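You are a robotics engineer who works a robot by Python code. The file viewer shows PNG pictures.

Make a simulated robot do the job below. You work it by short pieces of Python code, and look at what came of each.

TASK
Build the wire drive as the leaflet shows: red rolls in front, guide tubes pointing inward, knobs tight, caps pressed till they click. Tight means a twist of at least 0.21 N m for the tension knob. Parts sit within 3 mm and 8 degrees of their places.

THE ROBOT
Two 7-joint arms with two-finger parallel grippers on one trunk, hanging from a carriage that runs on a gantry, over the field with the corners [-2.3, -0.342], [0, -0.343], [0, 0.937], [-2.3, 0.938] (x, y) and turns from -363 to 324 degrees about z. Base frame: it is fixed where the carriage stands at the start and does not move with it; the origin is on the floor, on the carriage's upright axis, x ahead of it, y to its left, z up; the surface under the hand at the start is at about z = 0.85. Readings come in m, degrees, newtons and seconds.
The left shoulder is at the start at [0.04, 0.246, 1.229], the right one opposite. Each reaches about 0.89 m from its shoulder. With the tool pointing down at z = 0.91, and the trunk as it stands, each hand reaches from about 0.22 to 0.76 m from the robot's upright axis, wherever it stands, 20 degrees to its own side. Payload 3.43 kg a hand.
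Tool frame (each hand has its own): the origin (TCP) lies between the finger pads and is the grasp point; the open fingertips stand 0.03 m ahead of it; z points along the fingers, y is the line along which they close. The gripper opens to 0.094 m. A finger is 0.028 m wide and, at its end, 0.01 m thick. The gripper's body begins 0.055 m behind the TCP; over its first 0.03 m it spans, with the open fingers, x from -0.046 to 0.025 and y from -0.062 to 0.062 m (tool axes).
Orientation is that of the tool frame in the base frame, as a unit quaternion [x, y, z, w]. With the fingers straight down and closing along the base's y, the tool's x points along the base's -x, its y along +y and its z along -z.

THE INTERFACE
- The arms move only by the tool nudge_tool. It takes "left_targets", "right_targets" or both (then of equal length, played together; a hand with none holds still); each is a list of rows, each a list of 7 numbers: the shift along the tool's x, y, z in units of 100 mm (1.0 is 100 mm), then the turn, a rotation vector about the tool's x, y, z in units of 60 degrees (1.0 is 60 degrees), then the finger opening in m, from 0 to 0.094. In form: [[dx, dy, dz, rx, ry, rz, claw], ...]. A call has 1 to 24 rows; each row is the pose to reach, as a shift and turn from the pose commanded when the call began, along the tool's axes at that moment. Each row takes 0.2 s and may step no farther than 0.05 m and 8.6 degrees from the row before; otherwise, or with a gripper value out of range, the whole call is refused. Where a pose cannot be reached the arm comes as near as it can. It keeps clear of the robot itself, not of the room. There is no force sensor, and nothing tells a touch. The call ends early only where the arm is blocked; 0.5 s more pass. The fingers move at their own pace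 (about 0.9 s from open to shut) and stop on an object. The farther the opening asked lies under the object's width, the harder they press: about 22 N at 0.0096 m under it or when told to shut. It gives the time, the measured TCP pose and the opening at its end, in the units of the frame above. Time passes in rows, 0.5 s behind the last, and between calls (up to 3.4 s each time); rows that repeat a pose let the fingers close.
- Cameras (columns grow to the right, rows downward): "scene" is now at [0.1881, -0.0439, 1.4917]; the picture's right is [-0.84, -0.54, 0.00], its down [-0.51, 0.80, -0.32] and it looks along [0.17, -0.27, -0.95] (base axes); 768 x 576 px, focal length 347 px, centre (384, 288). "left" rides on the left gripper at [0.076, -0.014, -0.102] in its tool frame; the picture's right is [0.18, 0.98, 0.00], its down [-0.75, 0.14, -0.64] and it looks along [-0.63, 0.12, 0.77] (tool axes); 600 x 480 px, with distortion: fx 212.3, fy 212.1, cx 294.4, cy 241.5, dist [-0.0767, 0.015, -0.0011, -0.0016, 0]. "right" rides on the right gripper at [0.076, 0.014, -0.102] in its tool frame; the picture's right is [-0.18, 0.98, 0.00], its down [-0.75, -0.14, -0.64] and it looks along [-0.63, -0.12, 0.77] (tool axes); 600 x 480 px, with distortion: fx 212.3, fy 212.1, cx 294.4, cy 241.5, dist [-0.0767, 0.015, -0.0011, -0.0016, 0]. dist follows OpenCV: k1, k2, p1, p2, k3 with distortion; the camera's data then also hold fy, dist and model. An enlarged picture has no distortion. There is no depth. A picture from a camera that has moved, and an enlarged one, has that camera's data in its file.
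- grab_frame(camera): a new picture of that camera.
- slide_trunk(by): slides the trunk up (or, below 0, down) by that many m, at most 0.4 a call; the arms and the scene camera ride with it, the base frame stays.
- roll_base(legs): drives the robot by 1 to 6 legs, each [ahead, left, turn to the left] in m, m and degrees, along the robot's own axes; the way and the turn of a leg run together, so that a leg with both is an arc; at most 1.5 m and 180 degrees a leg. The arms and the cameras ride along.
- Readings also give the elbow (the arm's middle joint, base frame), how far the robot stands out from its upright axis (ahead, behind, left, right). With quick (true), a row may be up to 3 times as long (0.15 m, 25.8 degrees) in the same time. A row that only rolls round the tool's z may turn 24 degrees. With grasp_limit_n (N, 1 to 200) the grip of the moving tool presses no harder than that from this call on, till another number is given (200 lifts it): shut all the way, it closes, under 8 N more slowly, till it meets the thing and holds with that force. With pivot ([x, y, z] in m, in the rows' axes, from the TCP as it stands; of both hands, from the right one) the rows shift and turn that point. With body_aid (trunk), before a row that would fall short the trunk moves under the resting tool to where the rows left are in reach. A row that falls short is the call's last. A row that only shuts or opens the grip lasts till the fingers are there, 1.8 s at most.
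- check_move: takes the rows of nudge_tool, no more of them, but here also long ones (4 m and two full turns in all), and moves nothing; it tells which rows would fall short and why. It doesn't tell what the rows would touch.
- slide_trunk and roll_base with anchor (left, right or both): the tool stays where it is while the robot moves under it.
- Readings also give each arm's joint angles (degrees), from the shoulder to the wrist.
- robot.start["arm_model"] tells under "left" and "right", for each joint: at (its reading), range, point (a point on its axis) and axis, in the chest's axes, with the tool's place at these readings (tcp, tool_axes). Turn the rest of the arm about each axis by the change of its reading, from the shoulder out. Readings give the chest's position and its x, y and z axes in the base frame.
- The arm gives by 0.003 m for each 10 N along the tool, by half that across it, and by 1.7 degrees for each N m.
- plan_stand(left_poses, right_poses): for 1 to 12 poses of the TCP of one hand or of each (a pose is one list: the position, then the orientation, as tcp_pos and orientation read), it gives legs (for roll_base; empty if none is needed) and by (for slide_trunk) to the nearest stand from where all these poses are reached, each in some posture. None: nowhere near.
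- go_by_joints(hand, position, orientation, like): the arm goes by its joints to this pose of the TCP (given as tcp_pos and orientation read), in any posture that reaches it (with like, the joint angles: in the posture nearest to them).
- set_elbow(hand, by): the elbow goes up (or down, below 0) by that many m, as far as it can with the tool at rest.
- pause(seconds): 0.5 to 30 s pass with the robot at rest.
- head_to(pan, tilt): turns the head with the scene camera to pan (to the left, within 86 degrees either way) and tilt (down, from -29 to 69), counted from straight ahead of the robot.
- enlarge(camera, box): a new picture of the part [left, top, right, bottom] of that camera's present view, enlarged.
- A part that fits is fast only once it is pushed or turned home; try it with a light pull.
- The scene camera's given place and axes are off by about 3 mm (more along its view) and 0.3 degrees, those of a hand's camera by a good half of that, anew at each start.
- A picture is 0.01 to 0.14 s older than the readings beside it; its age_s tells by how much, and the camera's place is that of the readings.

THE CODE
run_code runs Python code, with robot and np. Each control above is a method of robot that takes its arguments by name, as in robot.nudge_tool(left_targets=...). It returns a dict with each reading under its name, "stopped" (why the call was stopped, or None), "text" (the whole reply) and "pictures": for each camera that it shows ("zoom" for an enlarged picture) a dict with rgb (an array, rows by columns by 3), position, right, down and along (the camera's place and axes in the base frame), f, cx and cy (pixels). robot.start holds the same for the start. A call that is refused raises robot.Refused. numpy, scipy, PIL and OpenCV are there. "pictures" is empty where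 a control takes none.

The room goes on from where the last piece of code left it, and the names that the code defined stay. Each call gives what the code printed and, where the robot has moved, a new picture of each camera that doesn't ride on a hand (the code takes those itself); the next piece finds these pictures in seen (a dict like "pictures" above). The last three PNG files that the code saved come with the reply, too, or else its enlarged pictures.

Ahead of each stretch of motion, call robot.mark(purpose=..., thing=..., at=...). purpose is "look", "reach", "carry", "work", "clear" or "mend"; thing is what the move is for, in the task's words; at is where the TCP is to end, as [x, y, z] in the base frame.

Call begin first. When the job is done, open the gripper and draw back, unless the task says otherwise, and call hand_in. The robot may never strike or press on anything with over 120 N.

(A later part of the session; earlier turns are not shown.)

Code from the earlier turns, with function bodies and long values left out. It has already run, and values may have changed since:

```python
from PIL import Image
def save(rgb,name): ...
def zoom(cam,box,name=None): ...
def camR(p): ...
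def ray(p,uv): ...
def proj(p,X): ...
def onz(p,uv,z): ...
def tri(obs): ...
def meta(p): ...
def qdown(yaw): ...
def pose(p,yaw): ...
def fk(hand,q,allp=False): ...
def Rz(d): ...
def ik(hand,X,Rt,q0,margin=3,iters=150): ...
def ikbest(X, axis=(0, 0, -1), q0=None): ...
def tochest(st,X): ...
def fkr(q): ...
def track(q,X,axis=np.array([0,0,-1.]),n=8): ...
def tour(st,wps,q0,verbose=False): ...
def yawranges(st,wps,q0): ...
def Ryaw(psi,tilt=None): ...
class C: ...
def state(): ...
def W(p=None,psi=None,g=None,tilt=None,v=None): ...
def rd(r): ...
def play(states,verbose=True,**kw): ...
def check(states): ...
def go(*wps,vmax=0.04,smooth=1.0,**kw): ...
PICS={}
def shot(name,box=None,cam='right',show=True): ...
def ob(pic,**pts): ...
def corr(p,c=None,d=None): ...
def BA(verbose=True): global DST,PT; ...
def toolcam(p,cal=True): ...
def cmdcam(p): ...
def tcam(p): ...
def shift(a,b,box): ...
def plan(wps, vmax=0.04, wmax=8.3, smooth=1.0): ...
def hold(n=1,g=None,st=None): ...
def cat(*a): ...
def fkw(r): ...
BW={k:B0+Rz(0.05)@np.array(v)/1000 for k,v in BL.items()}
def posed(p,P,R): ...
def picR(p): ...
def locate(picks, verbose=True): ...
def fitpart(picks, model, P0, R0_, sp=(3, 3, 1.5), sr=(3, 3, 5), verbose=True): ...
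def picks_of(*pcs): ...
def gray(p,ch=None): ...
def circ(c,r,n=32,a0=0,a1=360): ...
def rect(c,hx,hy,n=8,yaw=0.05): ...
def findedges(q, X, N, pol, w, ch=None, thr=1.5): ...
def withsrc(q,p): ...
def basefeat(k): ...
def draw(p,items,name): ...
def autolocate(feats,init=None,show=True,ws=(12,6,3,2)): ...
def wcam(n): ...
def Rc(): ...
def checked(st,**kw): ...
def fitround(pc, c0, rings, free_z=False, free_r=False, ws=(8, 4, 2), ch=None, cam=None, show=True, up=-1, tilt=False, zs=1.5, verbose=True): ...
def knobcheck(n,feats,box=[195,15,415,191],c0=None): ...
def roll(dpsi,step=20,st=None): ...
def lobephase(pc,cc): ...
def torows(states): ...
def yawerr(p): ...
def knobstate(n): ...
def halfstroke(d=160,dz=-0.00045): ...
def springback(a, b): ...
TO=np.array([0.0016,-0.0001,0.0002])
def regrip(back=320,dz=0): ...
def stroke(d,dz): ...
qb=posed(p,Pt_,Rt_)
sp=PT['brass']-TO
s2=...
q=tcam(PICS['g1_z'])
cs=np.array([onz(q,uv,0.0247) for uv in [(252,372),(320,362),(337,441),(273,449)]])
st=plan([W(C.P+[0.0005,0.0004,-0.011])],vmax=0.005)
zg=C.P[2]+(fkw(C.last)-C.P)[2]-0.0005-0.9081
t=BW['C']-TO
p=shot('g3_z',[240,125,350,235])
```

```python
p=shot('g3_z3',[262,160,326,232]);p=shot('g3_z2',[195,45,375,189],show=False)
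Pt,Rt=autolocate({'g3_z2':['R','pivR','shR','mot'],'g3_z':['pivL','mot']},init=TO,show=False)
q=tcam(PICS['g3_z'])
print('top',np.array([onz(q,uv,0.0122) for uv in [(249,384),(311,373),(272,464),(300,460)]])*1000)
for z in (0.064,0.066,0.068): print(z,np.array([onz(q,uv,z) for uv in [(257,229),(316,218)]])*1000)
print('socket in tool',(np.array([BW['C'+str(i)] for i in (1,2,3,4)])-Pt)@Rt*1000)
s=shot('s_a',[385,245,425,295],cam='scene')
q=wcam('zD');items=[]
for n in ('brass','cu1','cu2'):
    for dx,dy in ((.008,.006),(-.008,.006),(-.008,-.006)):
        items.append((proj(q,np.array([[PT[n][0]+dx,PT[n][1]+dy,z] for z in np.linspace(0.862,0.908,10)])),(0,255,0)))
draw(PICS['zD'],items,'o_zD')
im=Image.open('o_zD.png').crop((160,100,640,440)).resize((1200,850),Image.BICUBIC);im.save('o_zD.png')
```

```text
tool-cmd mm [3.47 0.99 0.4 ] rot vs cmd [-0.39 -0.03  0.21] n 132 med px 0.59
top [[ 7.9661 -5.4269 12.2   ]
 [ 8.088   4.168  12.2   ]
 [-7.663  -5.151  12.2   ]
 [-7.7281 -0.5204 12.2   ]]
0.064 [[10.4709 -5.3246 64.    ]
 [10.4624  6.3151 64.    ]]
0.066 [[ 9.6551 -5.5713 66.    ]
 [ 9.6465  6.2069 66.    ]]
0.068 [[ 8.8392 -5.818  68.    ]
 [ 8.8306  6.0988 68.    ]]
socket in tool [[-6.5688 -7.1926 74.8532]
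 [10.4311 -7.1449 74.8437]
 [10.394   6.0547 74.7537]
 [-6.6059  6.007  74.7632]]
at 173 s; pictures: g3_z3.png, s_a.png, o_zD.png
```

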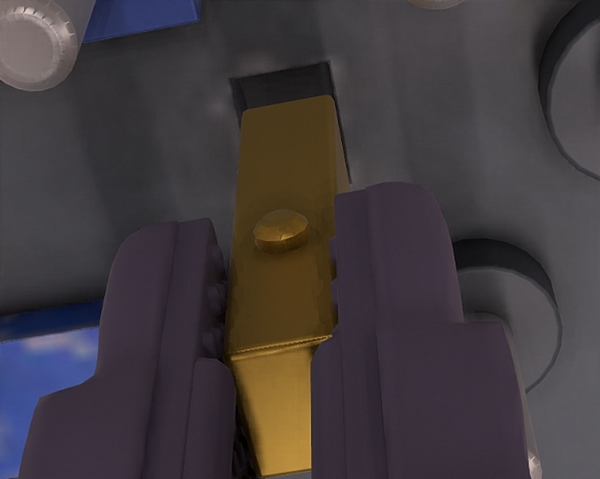

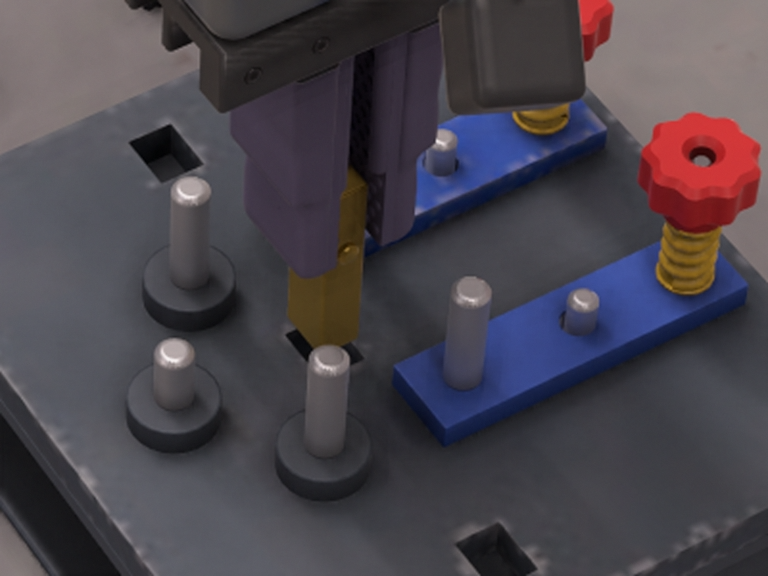

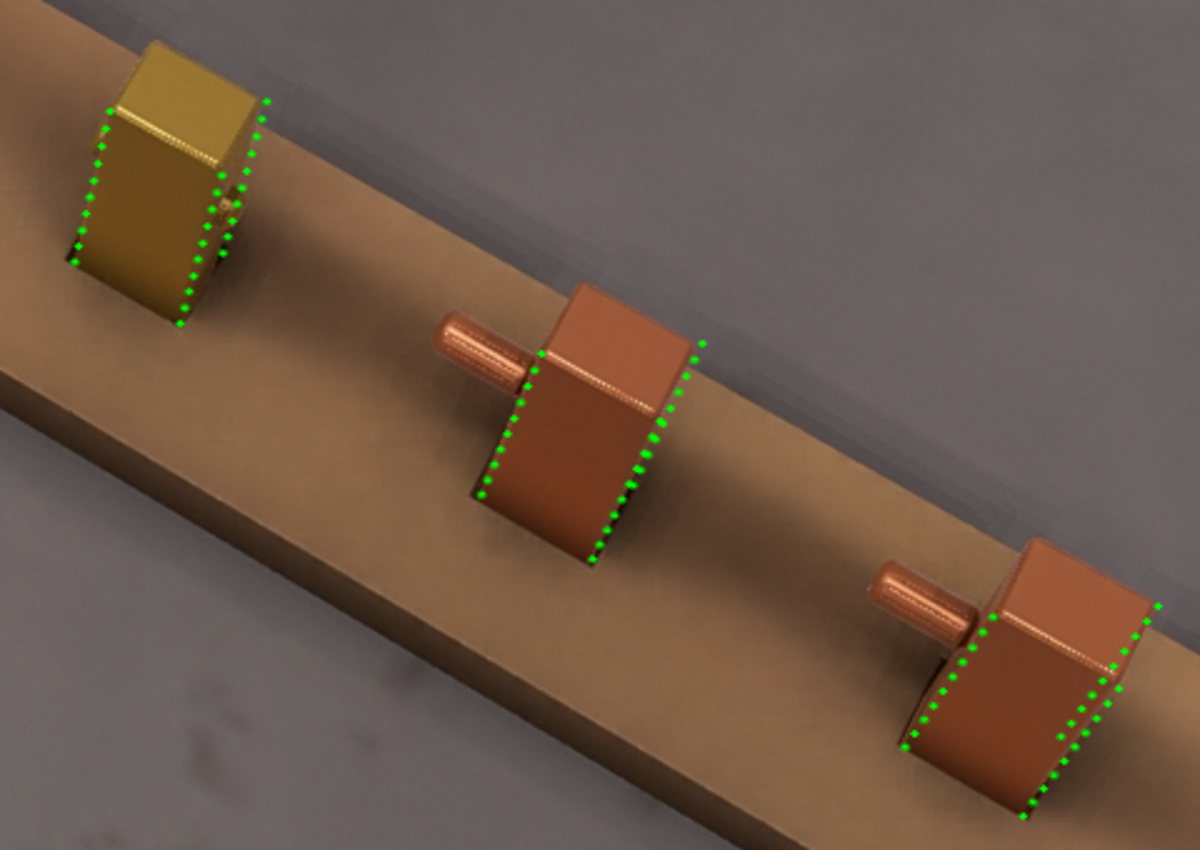

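```python
q=tcam(PICS['g3_z3'])
print('socket',np.array([onz(q,uv,0.0748) for uv in [(229,78),(330,60),(351,183)]])*1000)
for z in (0.066,0.068,0.070): print(z,np.array([onz(q,uv,z) for uv in [(242,109),(334,94)]])*1000)
def scenefix(pc,picks):
    q=corr(PICS[pc]);d=np.mean([np.array(uv)-proj(q,BW[k]) for k,uv in picks.items()],0)
    q=dict(q);q['cx']+=d[0];q['cy']+=d[1];print('scene shift px',d,[np.round(np.array(uv)-proj(q,BW[k]),1).tolist() for k,uv in picks.items()]);return q
qs=scenefix('s_a',dict(C4=(285,337),C2=(363,358),shR=(329,356),shL=(191,188),L4=(129,144),L2=(203,163)))
X,e=tri([(qs,(358,344)),(posed(PICS['g3_z3'],Pt,Rt),(242,109))]);print(X,e,BW['C2'],(X-Pt)@Rt)
```

```text
socket [[10.8165 -7.1989 74.8   ]
 [10.6577  6.2328 74.8   ]
 [-6.8222  6.047  74.8   ]]
0.066 [[ 9.9501 -5.3618 66.    ]
 [ 9.6653  6.4145 66.    ]]
0.068 [[ 9.1378 -5.606  68.    ]
 [ 8.8495  6.3088 68.    ]]
0.07 [[ 8.3254 -5.8503 70.    ]
 [ 8.0338  6.203  70.    ]]
scene shift px [-0.4248 -0.4882] [[0.3, 2.5], [-1.2, 0.1], [-0.0, -1.7], [0.5, -1.1], [1.0, 1.4], [-0.7, -1.3]]
[ 0.4949 -0.1983  0.9183] [np.float64(0.0003060677000106949), np.float64(0.00030606770001093245)] [ 0.4928 -0.1994  0.9141] [ 0.0083 -0.0061  0.0706]
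at 173 s; pictures: none, as the robot has not moved
```

```python
go(W(C.P+[-0.0013,-0.0007,-0.003],-0.2),vmax=0.002)
p=shot('g4_z3',[262,160,326,232]);print(fkw(C.last)-C.P)
```

```text
t 173.5 rows 3 cmd [ 0.4984 -0.1934  0.9855] -0.2 err mm [0.2 0.2 0.4] deg [-0.23  0.11 -0.03] gap 0.0113 q [ 38. 104. -90.  83. -41.  16. 132.] trunk 1.4081
[-0.0001  0.0005 -0.0005]
at 174 s; pictures: scene, g4_z3.png
```

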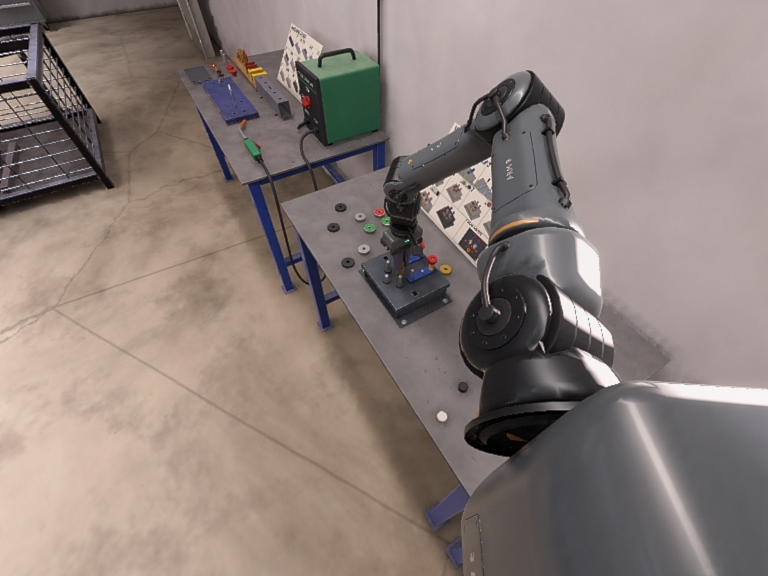

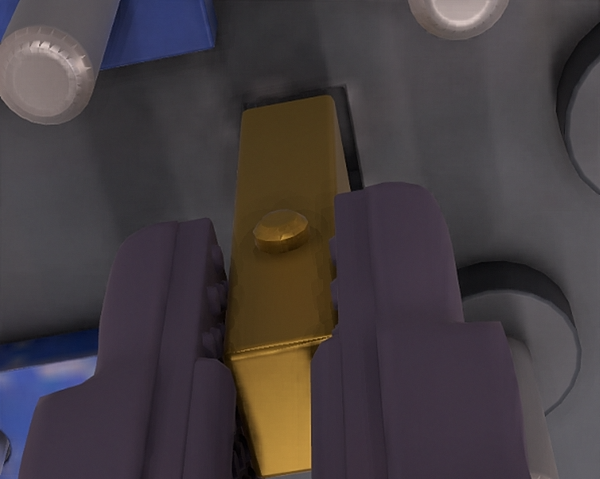

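```python
q=tcam(PICS['g4_z3']);print(np.array([onz(q,uv,0.0712) for uv in [(243,103),(346,85),(363,188)]])*1000)
P=C.P.copy()
go(W(P+[0.0001,0.0007,-0.0005],v=0.001),W(P+[0.0001,0.0007,-0.008]),vmax=0.003)
p=shot('g5_z3',[262,160,326,232]);print(fkw(C.last)-C.P)
```

```text
[[ 8.6035 -5.6941 71.2   ]
 [ 8.4273  7.868  71.2   ]
 [-6.1219  7.7117 71.2   ]]
t 174.7 rows 5 cmd [ 0.4985 -0.1927  0.9775] -0.2 err mm [0.8 0.3 0.5] deg [-0.11 -0.11 -0.14] gap 0.0113 q [ 38. 103. -90.  82. -40.  16. 132.] trunk 1.4081
[0.0021 0.0005 0.0006]
at 175 s; pictures: scene, g5_z3.png
```

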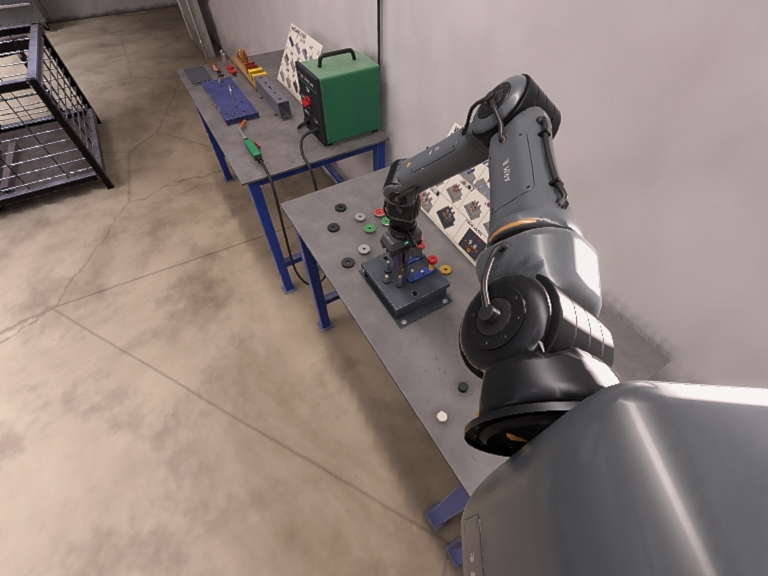

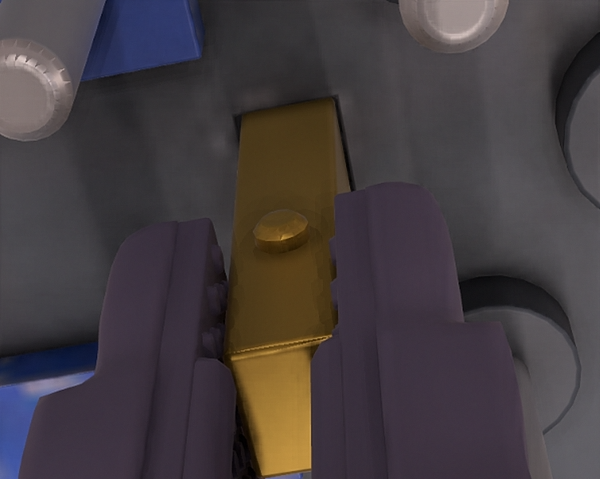

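```python
robot.mark(purpose='work',thing='brass guide',at=(C.P+[0,0,-0.006]).tolist())
go(W(C.P+[-0.0002,0,-0.0115]),vmax=0.003)
p=shot('g6_z3',[262,160,326,232]);print(fkw(C.last)-C.P,fkw(C.last))
p=shot('g6_z2',[185,25,395,215],show=False)
Pt,Rt=autolocate({'g6_z2':['R','pivR','shR','mot']},init=TO+[0,0,(fkw(C.last)-C.P)[2]]);print(Pt)
s=shot('s_a',[385,245,425,295],cam='scene')
```

```text
t 175.9 rows 5 cmd [ 0.4983 -0.1927  0.966 ] -0.2 err mm [2.  0.3 3.9] deg [ 0.11  0.11 -0.14] gap 0.0113 q [ 38. 102. -91.  81. -38.  16. 132.] trunk 1.4089
[0.0004 0.0004 0.0037] [ 0.4987 -0.1923  0.9697]
tool-cmd mm [4.45 0.09 3.43] rot vs cmd [0.12 0.17 0.05] n 92 med px 0.44
[ 0.5028 -0.1926  0.9694]
at 176 s; pictures: scene, g6_z3.png, o_g6_z2.png, s_a.png
```

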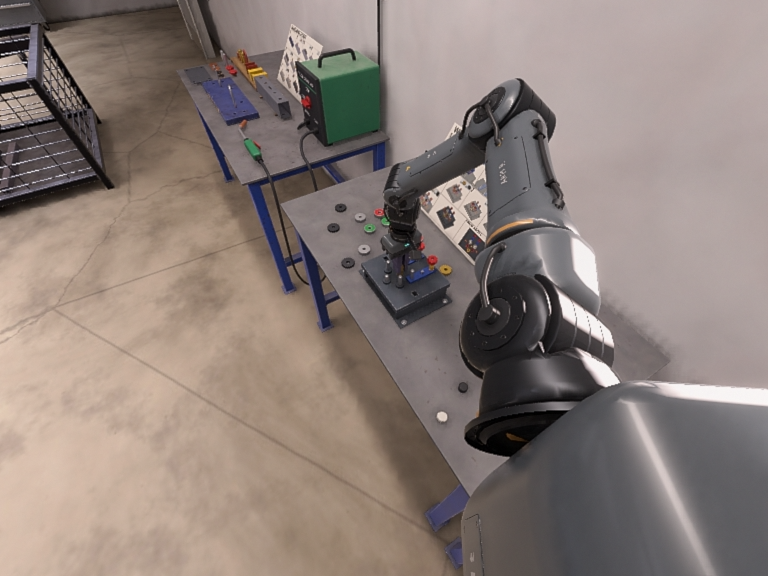

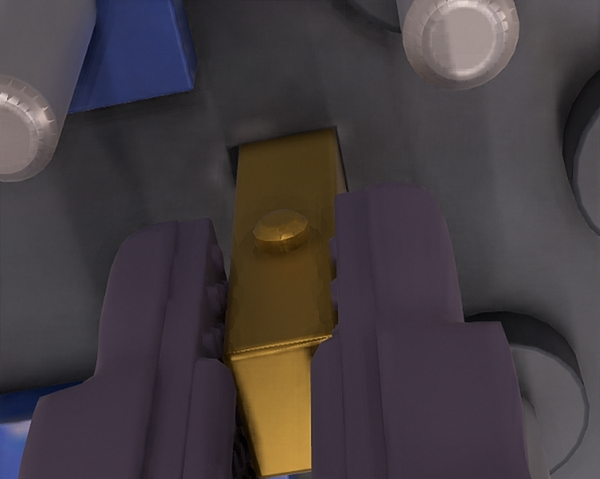

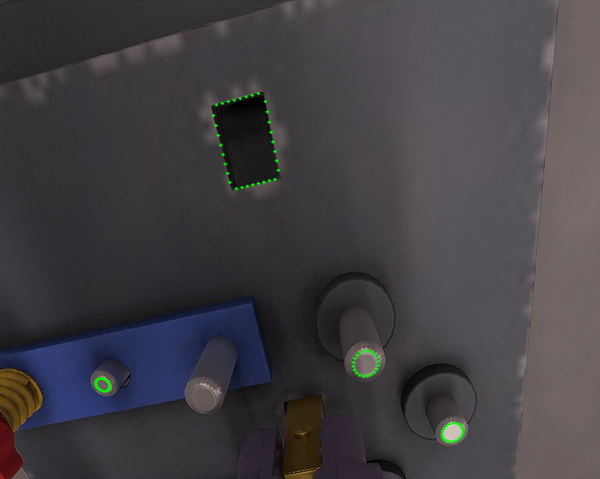

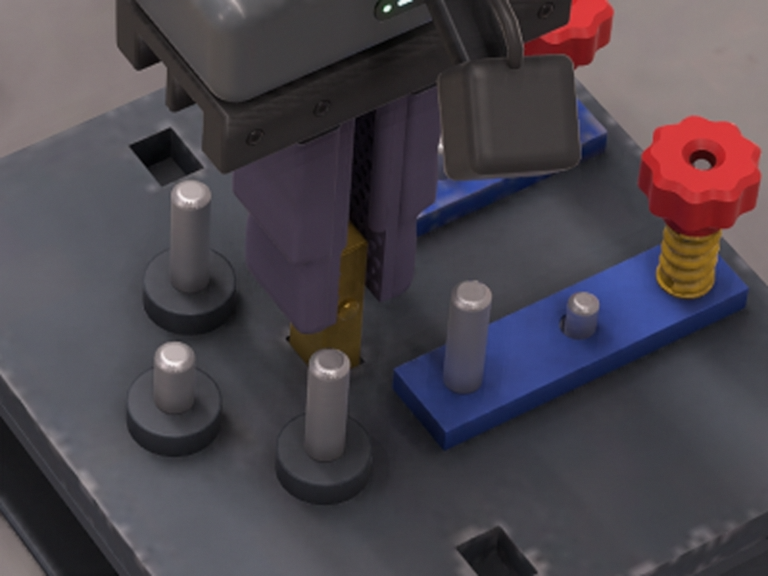

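```python
def zvis(n,box,feats):
    shot(n,box,show=False);Pt,Rt=autolocate({n:feats},init=TO+[0.001,0,(fkw(C.last)-C.P)[2]],show=False);print('tool',Pt,'fk',fkw(C.last));return Pt,Rt
go(W(C.P+[-0.0005,0,-0.004]),vmax=0.003)
zvis('g7_z2',[185,25,395,215],['R','pivR','shR','mot']);p=shot('g7_z3',[262,160,326,232])
go(W([C.P[0],C.P[1],0.9715]),vmax=0.004)
zvis('g8_z2',[185,25,395,215],['R','pivR','shR','mot']);p=shot('g8_z3',[262,160,326,232])
```

```text
t 176.7 rows 3 cmd [ 0.4978 -0.1927  0.962 ] -0.2 err mm [ 2.8 -0.1  7.8] deg [ 0.34  0.23 -0.14] gap 0.0113 q [ 38. 102. -91.  81. -38.  17. 132.] trunk 1.4089
tool-cmd mm [ 5.18 -0.29  7.29] rot vs cmd [0.36 0.35 0.02] n 92 med px 0.51
tool [ 0.503  -0.193   0.9693] fk [ 0.4985 -0.1928  0.9693]
t 177.8 rows 4 cmd [ 0.4978 -0.1927  0.9715] -0.2 err mm [1.  0.1 0.7] deg [-0.   -0.11 -0.03] gap 0.0113 q [ 38. 102. -91.  82. -38.  16. 132.] trunk 1.4086
tool-cmd mm [ 4.59 -0.46 -0.52] rot vs cmd [ 0.03 -0.19  0.06] n 92 med px 0.48
tool [ 0.5024 -0.1932  0.971 ] fk [ 0.4987 -0.1929  0.9719]
at 178 s; pictures: scene, g7_z3.png, g8_z3.png
```

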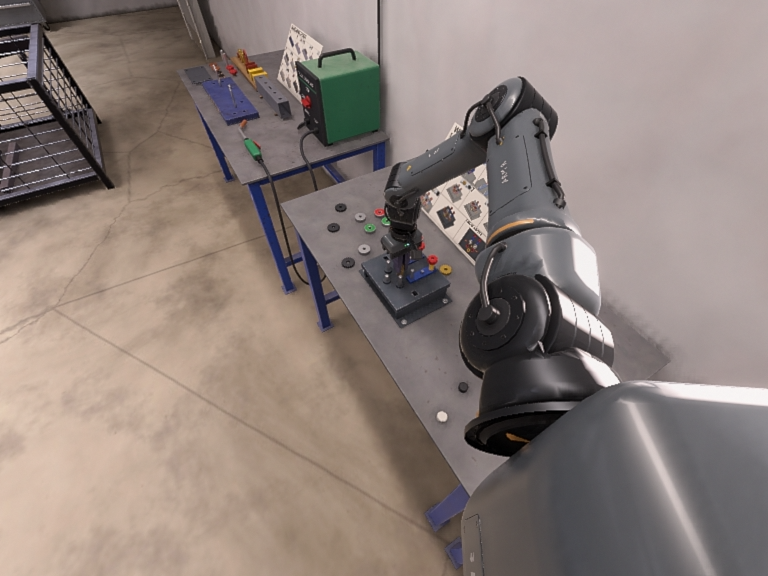

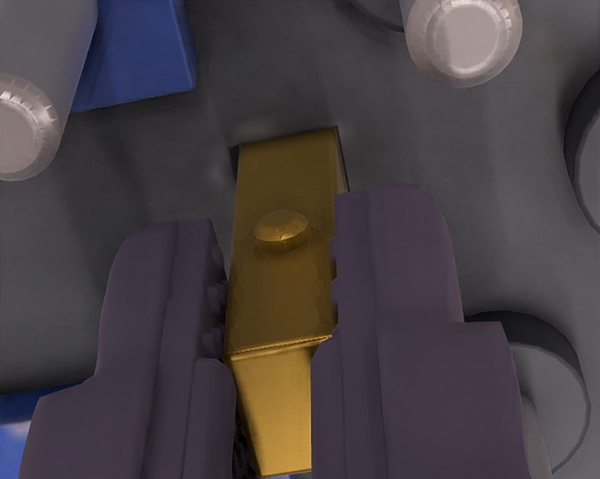

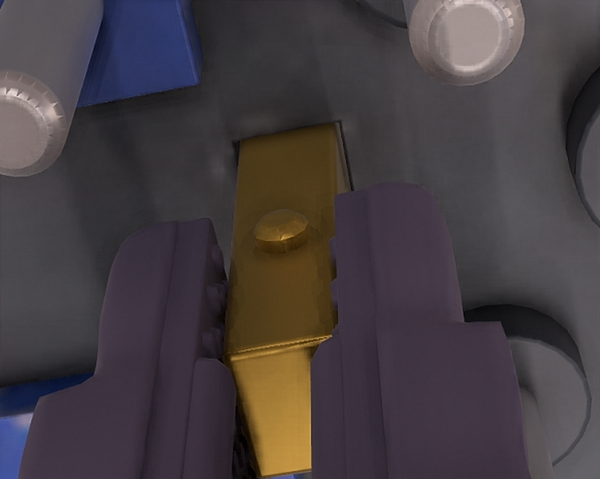

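```python
q=tcam(PICS['g7_z3']);d=ray(q,(281,230))
for x in (0.0083,0.009,0.010): X=q['position']+d*(x-q['position'][0])/d[0];print(x,X,0.9693-X[2])
s1=plan([W([C.P[0],C.P[1],0.968])],vmax=0.004)
play(s1)
robot.mark(purpose='clear',thing='brass guide',at=[C.P[0],C.P[1],1.01])
s1=hold(1,0.03);C.g=0.03
sp=PT['cu1']-TO+[-0.001,0,0]
s2=plan([W(C.P+[0,0,0.045],v=0.025),W([0.40,-0.23,1.025]),W([sp[0]+0.02,sp[1],1.0]),W([sp[0],sp[1],0.96]),W([sp[0],sp[1],0.928],v=0.015)],vmax=0.04)
print(len(s2),check(cat(s1,s2)))
```

```text
0.0083 [ 0.0083 -0.0003  0.0349] 0.9343650092451612
0.009 [ 0.009  -0.0002  0.0336] 0.9357406032130309
0.01 [0.01   0.     0.0316] 0.9377057374528447
t 178.4 rows 2 cmd [ 0.4978 -0.1927  0.968 ] -0.2 err mm [2.5 1.3 2.2] deg [ 0.    0.   -0.14] gap 0.0113 q [ 38. 102. -91.  81. -38.  16. 132.] trunk 1.4088
14 every row is in reach
at 178 s; pictures: scene
```

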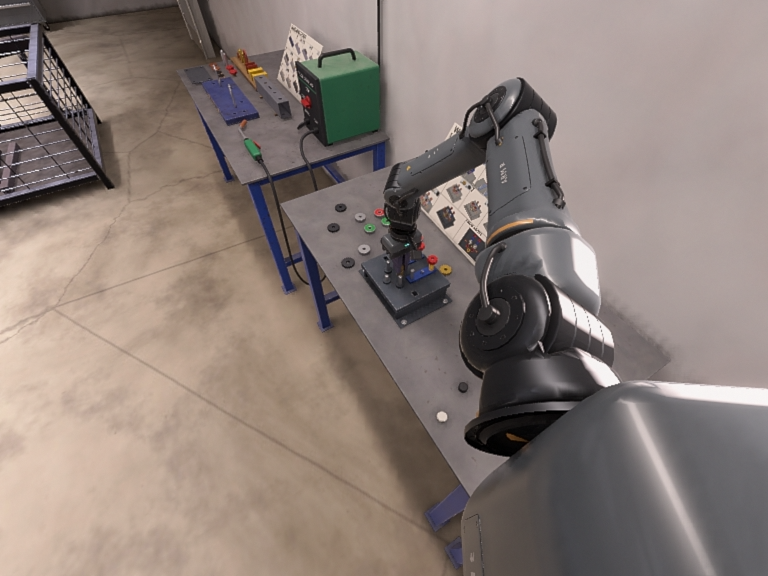

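```python
robot.mark(purpose='reach',thing='copper guide',at=[sp[0],sp[1],0.9195])
play(cat(s1,s2))
p=shot('h1_z',[225,135,365,247]);print(fkw(C.last)-C.P)
```

```text
t 182.3 rows 15 cmd [ 0.2178 -0.3538  0.928 ] -0.2 err mm [0.1 2.  0. ] deg [ 0.11 -0.   -0.03] gap 0.0302 q [  66.  131. -146.  103.  -16.    3.  110.] trunk 1.4074
[0.0001 0.0019 0.0013]
at 182 s; pictures: scene, h1_z.png
```

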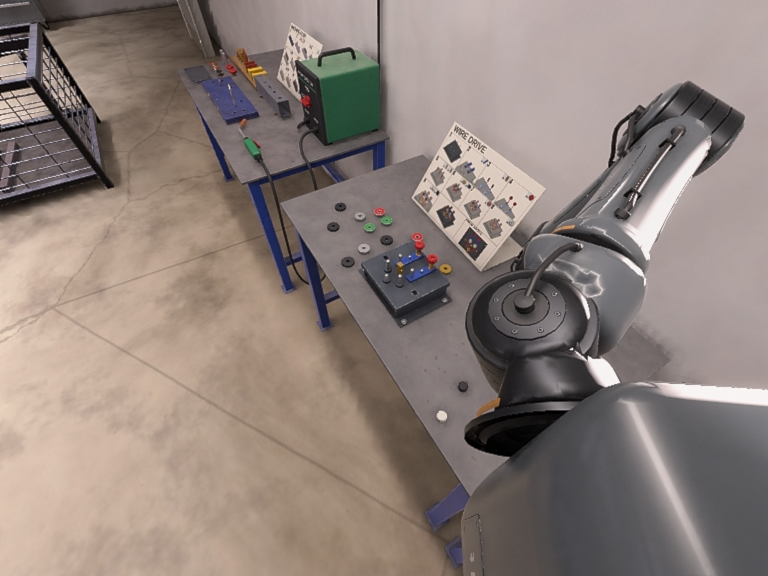

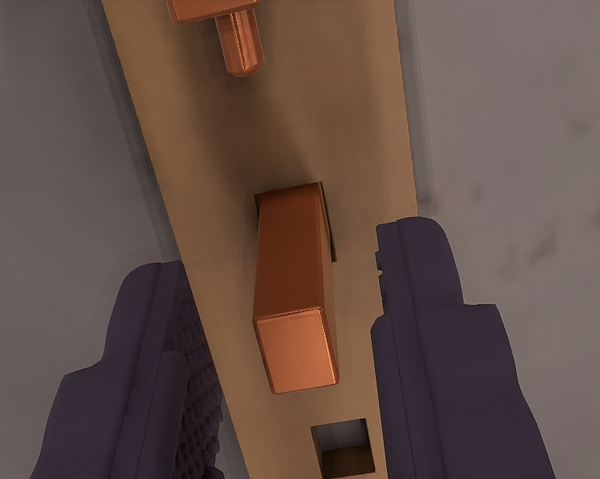

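```python
q=tcam(PICS['h1_z'])
cs=np.array([onz(q,uv,0.0208) for uv in [(253,318),(322,307),(339,384),(273,394)]]);print(cs*1000,cs.mean(0)*1000)
m=cs.mean(0)
st=plan([W(C.P+[-m[0],m[1]+0.0008,-0.0085])],vmax=0.005)
play(cat(st,hold(1,0.0,st)))
zg=C.P[2]+(fkw(C.last)-C.P)[2]-0.0005-0.9081;print('top in tool',zg)
t=BW['R']-np.array([0.0026,0,0])
robot.mark(purpose='carry',thing='copper guide',at=[t[0],t[1],0.969])
checked(plan([W(C.P+[0,0,0.02],v=0.01),W(C.P+[0.01,0.01,0.07]),W([0.36,-0.21,1.02]),W([t[0],t[1],1.015],v=0.03),W([t[0],t[1],0.9865],v=0.008)]))
p=shot('h3_z',[235,125,400,257]);p=shot('h3_z3',[262,160,326,232]);print(fkw(C.last)-C.P)
```

```text
[[ 5.818  -5.7325 20.8   ]
 [ 5.7056  5.6895 20.8   ]
 [-9.901   5.9705 20.8   ]
 [-9.8217 -5.6838 20.8   ]] [-2.0498  0.0609 20.8   ]
t 184.2 rows 4 cmd [ 0.2199 -0.353   0.9195] -0.2 err mm [-0.6  0.6  1.4] deg [ 0.11 -0.   -0.14] gap 0.0114 q [  71.  132. -147.  101.  -18.    2.  108.] trunk 1.4114
top in tool 0.01170006154666281
t 187.5 rows 15 cmd [ 0.4207 -0.1929  0.9865] -0.2 err mm [-0.3  2.6  1.7] deg [ 0.11 -0.   -0.03] gap 0.0114 q [  49.  113. -102.  100.  -39.    7.  134.] trunk 1.4075
[0.0013 0.0008 0.0011]
at 188 s; pictures: scene, h3_z.png, h3_z3.png
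```

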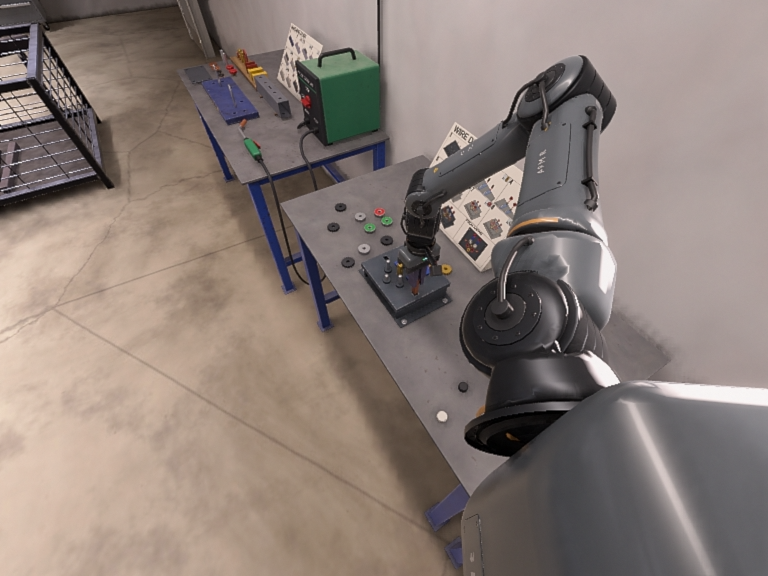

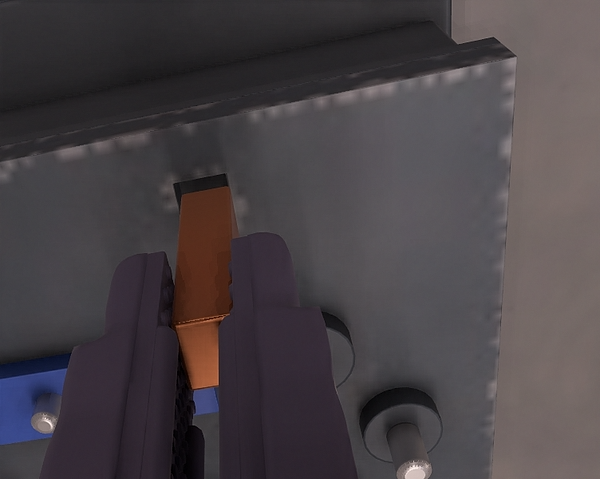

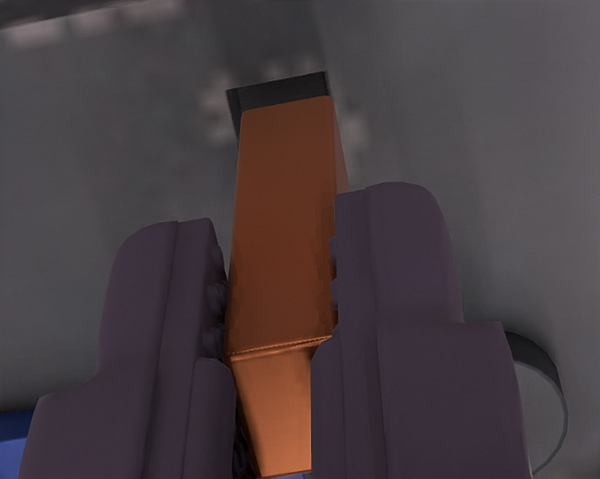

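```python
def sockoff(pc,a,b,z):
    q=tcam(PICS[pc]);A=onz(q,a,z);B=onz(q,b,z);m=(A+B)/2-[0.0085,0,0];print('socket centre in tool',np.round(m*1000,2),'width',round(np.linalg.norm(A-B)*1000,2),'yaw',round(np.degrees(np.arctan2(A[0]-B[0],B[1]-A[1])),2));return m
m=sockoff('h3_z3',(226,89),(327,71),0.073)
d=Rc()@(m-np.array([0.0003,0.0002,m[2]]))+[0.0006,0.0002,-0.0035];print(d)
go(W(C.P+d),vmax=0.002)
p=shot('h4_z3',[262,160,326,232]);print(fkw(C.last)-C.P)
```

```text
socket centre in tool [ 1.57 -1.   73.  ] width 13.37 yaw 0.63
[-0.0007 -0.001  -0.0035]
t 188.4 rows 3 cmd [ 0.42   -0.1939  0.983 ] -0.2 err mm [-0.2  0.4  0.4] deg [ 0.    0.   -0.14] gap 0.0114 q [  49.  113. -102.  100.  -38.    7.  134.] trunk 1.4076
[0.0007 0.     0.0012]
at 188 s; pictures: scene, h4_z3.png
```

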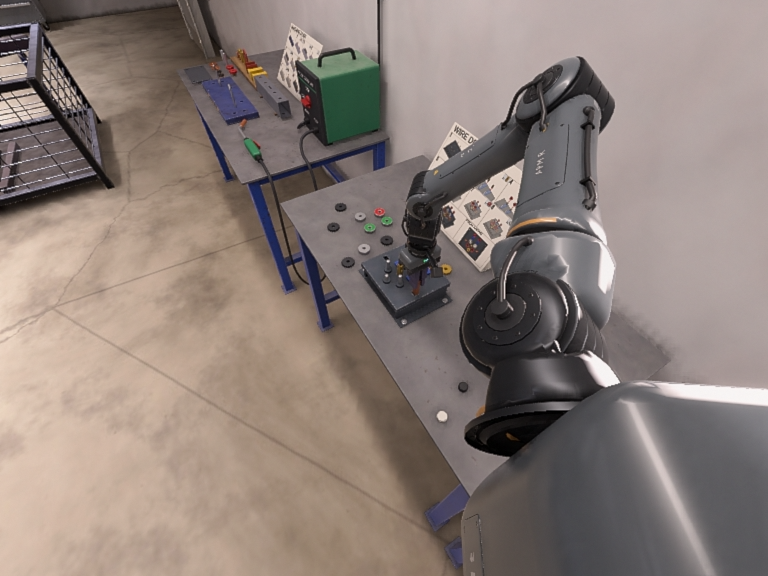

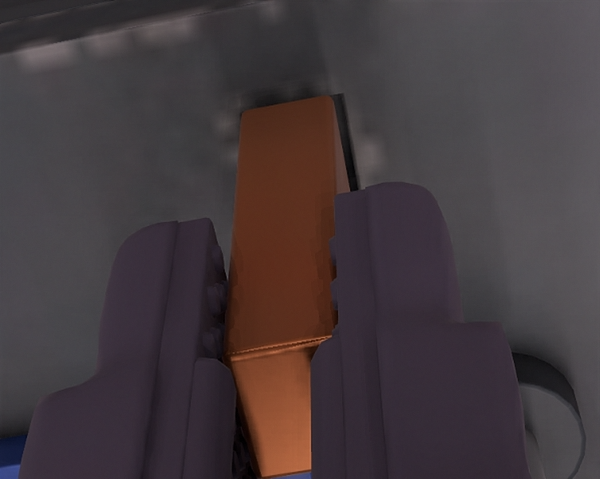

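```python
m=sockoff('h4_z3',(239,111),(342,93),0.0693)
P=C.P.copy()
go(W(P+[0.0007,0.0003,-0.0004],v=0.001),W(P+[0.0007,0.0003,-0.007],v=0.003),W([P[0]+0.0007,P[1]+0.0003,0.9655]),vmax=0.004)
p=shot('h5_z3',[262,160,326,232]);print(fkw(C.last)-C.P,fkw(C.last))
s=shot('s_a',[385,250,445,310],cam='scene')
```

```text
socket centre in tool [-0.16  0.53 69.3 ] width 13.47 yaw 0.71
t 190.0 rows 7 cmd [ 0.4207 -0.1936  0.9655] -0.2 err mm [1.2 0.5 4. ] deg [ 0.23  0.11 -0.03] gap 0.0114 q [  49.  110. -104.   98.  -36.    7.  134.] trunk 1.4078
[ 0.0014 -0.0012  0.0043] [ 0.4221 -0.1947  0.9698]
at 190 s; pictures: scene, h5_z3.png, s_a.png
```

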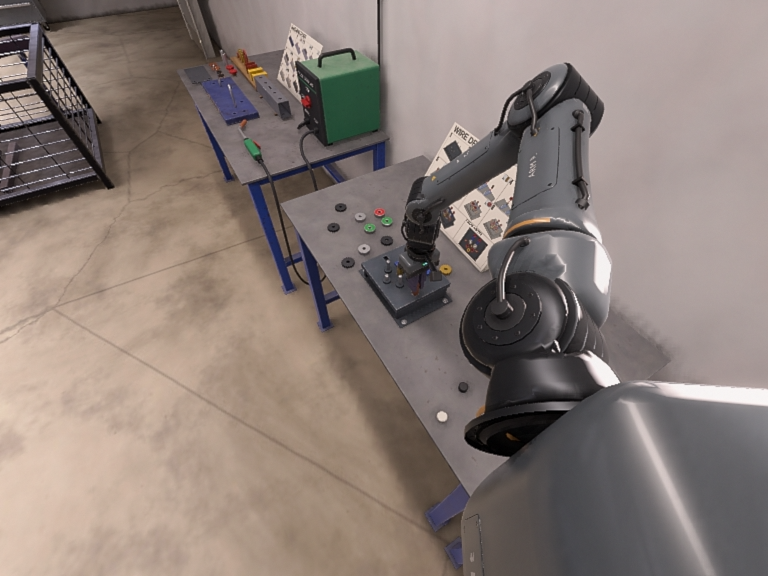

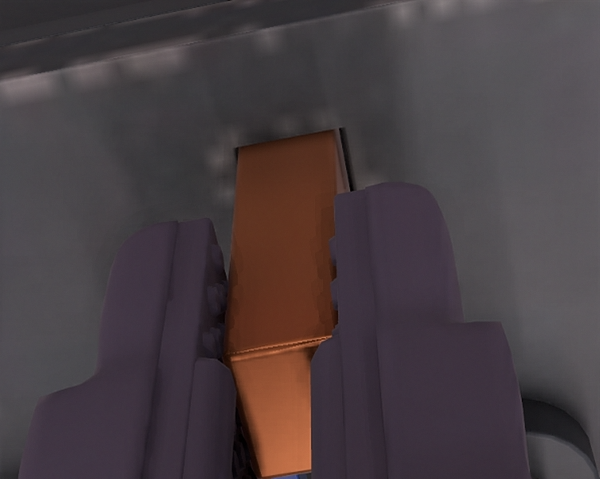

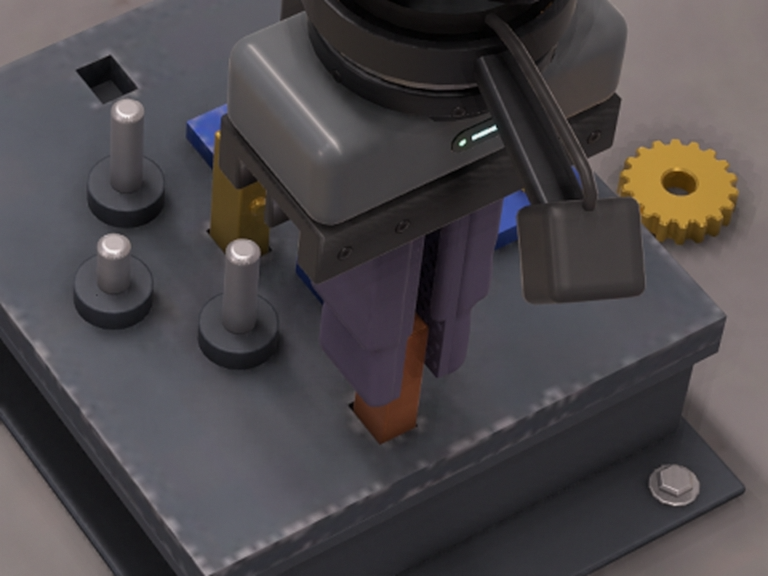

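```python
s0=plan([W(C.P+[0,0,0.003],g=0.03)],smooth=0.01);s1=cat(s0,hold(1,st=s0),hold(1,st=s0))
sp=PT['cu2']-np.array([0.001,0.0005,0])
s2=plan([W(C.P+[0,0,0.045],g=0.03,v=0.025),W([sp[0]+0.04,sp[1]+0.02,0.99]),W([sp[0],sp[1],0.955]),W([sp[0],sp[1],0.928],v=0.015)],vmax=0.04)
s2[:,7]=0.03
print(len(s2),check(cat(s1,s2,plan([W([sp[0],sp[1],0.9195])])[-1:],plan([W([sp[0],sp[1],0.99])])[-1:])))
```

```text
13 every row is in reach
at 190 s; pictures: scene
```

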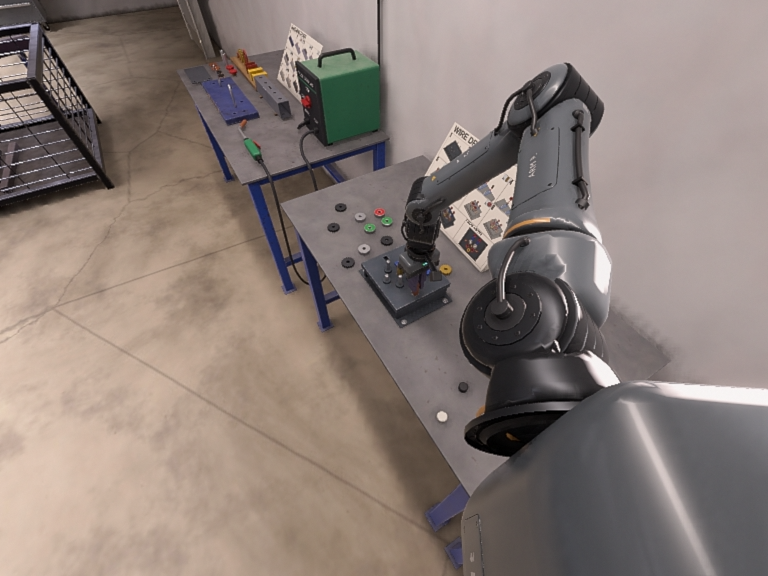

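```python
robot.mark(purpose='reach',thing='second copper guide',at=[sp[0],sp[1],0.9195])
play(cat(s1,s2))
p=shot('i1_z',[225,135,365,247]);print(fkw(C.last)-C.P)
```

```text
t 193.7 rows 16 cmd [ 0.1594 -0.3536  0.928 ] -0.2 err mm [-1.2  0.8 -0.2] deg [ 0.23  0.11 -0.14] gap 0.0305 q [  74.  146. -146.  106.  -24.   -2.   97.] trunk 1.4079
[-0.0019  0.0001  0.0001]
at 194 s; pictures: scene, i1_z.png
```

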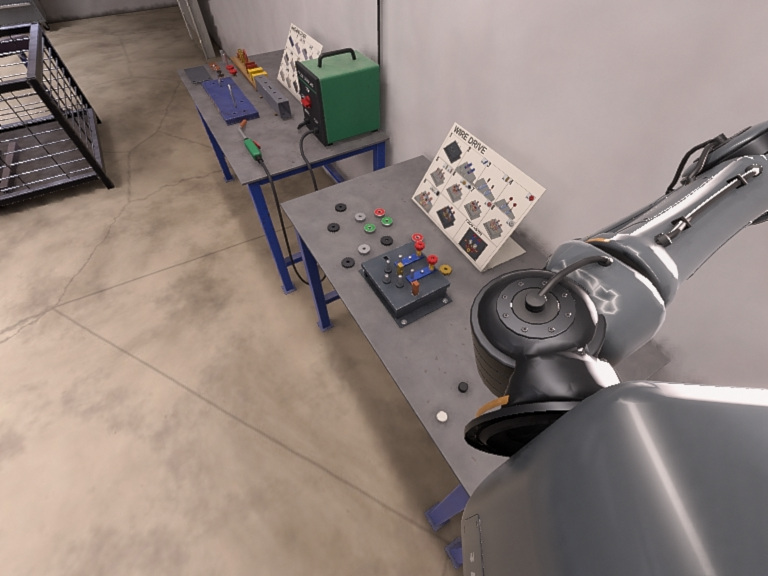

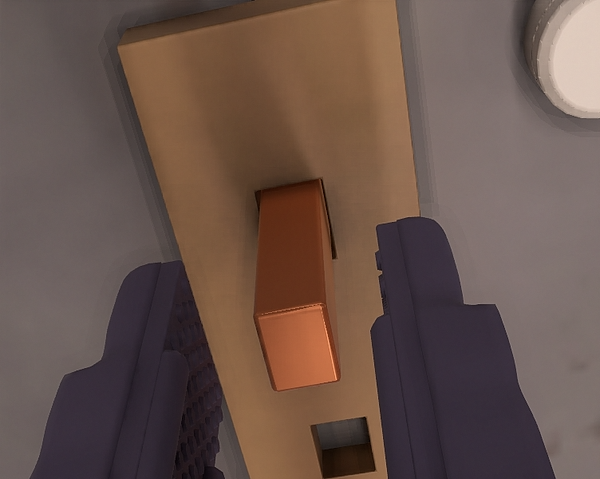

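```python
q=tcam(PICS['i1_z'])
cs=np.array([onz(q,uv,0.0197) for uv in [(255,315),(324,303),(341,381),(275,391)]]);m=cs.mean(0);print(m*1000)
st=plan([W(C.P+[-m[0]-0.0012,m[1],-0.0082])],vmax=0.005)
play(cat(st,hold(1,0.0,st)))
zg=C.P[2]+(fkw(C.last)-C.P)[2]-0.0005-0.9081;print('top in tool',zg)
t=BW['L']-np.array([0.0012,0,0])
robot.mark(purpose='carry',thing='second copper guide',at=[t[0],t[1],0.969])
s=plan([W(C.P+[0,0,0.02],v=0.01),W(C.P+[0.02,0.02,0.07],15),W([0.36,-0.24,1.06],95),W([t[0],t[1],1.055],180),W([t[0],t[1],1.01],v=0.025),W([t[0],t[1],0.9865],v=0.008)],wmax=8.5)
print(len(s));checked(s)
p=shot('i3_z',[235,125,400,257]);p=shot('i3_z3',[262,160,326,232]);print(fkw(C.last)-C.P)
```

```text
[-0.7695  0.6427 19.7   ]
t 195.6 rows 4 cmd [ 0.1589 -0.353   0.9198] -0.2 err mm [ 2.2 -0.5 -0.4] deg [ 0.23  0.11 -0.03] gap 0.0112 q [  77.  147. -146.  105.  -26.   -2.   96.] trunk 1.4056
top in tool 0.010774875004639362
29
t 199.1 rows 15 cmd [ 0.3876 -0.234   1.0594] 105.8 err mm [-0.4  1.9 -0.2] deg [-0.02  0.16  0.07] gap 0.0112 q [ 22. 126. -91. 110. -22.  15.  33.] trunk 1.4077
t 202.3 rows 14 cmd [ 0.5781 -0.1927  0.9865] 180.0 err mm [0.3 0.3 1.6] deg [-0.11  0.   -0.23] gap 0.0112 q [-33.  99. -27.  62. -36.  31. -46.] trunk 1.4077
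[-0.0007 -0.001  -0.0004]
at 202 s; pictures: scene, i3_z.png, i3_z3.png
```

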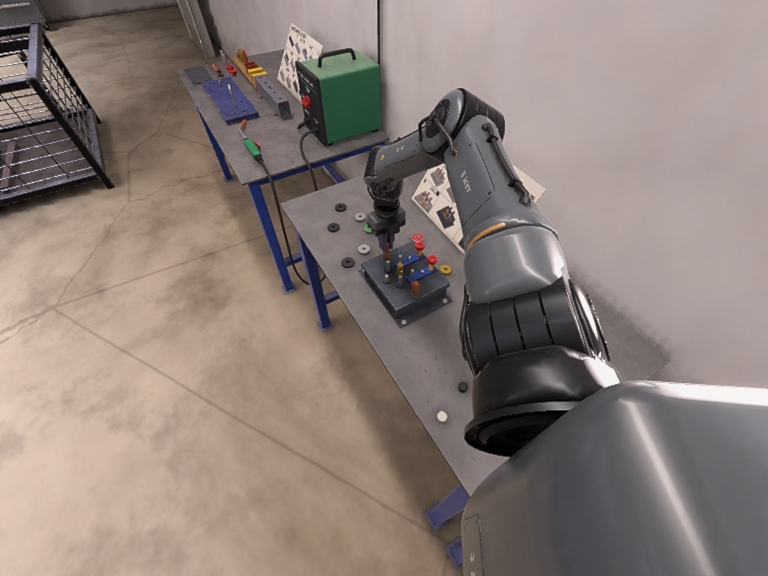

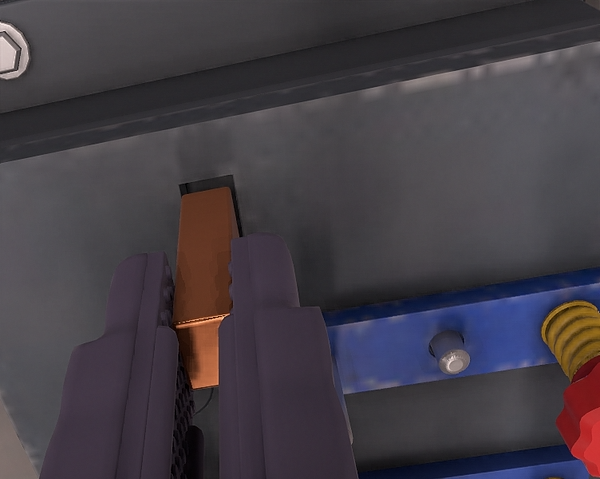

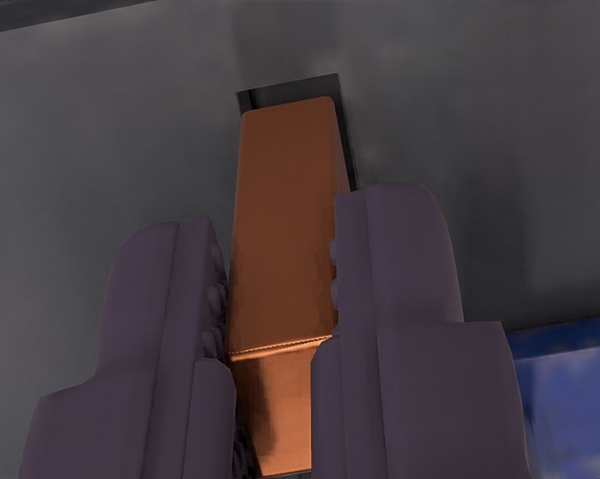

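```python
m=sockoff('i3_z3',(236,92),(338,73),0.0718)
d=Rc()@(m-np.array([0.0006,0.0002,m[2]]))+[-0.0006,-0.0004,-0.0028];print(d)
go(W(C.P+d),vmax=0.002)
p=shot('i4_z3',[262,160,326,232]);print(fkw(C.last)-C.P)
```

```text
socket centre in tool [ 1.46  0.38 71.8 ] width 13.44 yaw 0.15
[ 0.0003 -0.0006 -0.0028]
t 203.3 rows 3 cmd [ 0.5784 -0.1933  0.9837] 180.0 err mm [0.  0.  0.8] deg [ 0.    0.   -0.23] gap 0.0112 q [-35.  98. -25.  61. -36.  31. -47.] trunk 1.4077
[-0.0013 -0.001  -0.0007]
at 203 s; pictures: scene, i4_z3.png
```

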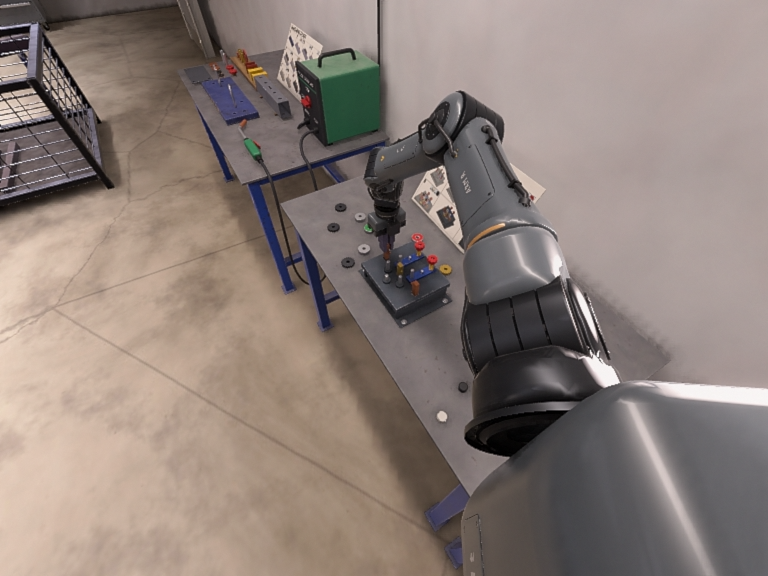

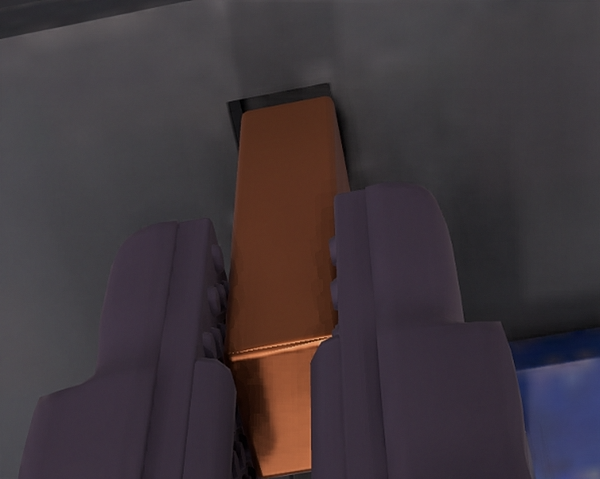

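```python
m=sockoff('i4_z3',(228,101),(330,83),0.069)
d=Rc()@(m-np.array([0.0007,0.0002,m[2]]));print(d)
P=C.P+d*0.9
go(W(P+[0,0,-0.0002],v=0.001),W(P+[0,0,-0.007],v=0.003),W([P[0],P[1],0.9665]),vmax=0.004)
p=shot('i5_z3',[262,160,326,232]);print(fkw(C.last)-C.P,fkw(C.last))
```

```text
socket centre in tool [ 1.53 -0.63 69.  ] width 13.27 yaw 0.67
[0.0008 0.0008 0.    ]
t 205.0 rows 7 cmd [ 0.5791 -0.1926  0.9665] 180.0 err mm [-0.   0.5  3.4] deg [-0.11  0.34 -0.23] gap 0.0112 q [-52.  98. -10.  59. -33.  32. -45.] trunk 1.408
[-0.0008 -0.0005  0.0028] [ 0.5783 -0.193   0.9693]
at 205 s; pictures: scene, i5_z3.png
```

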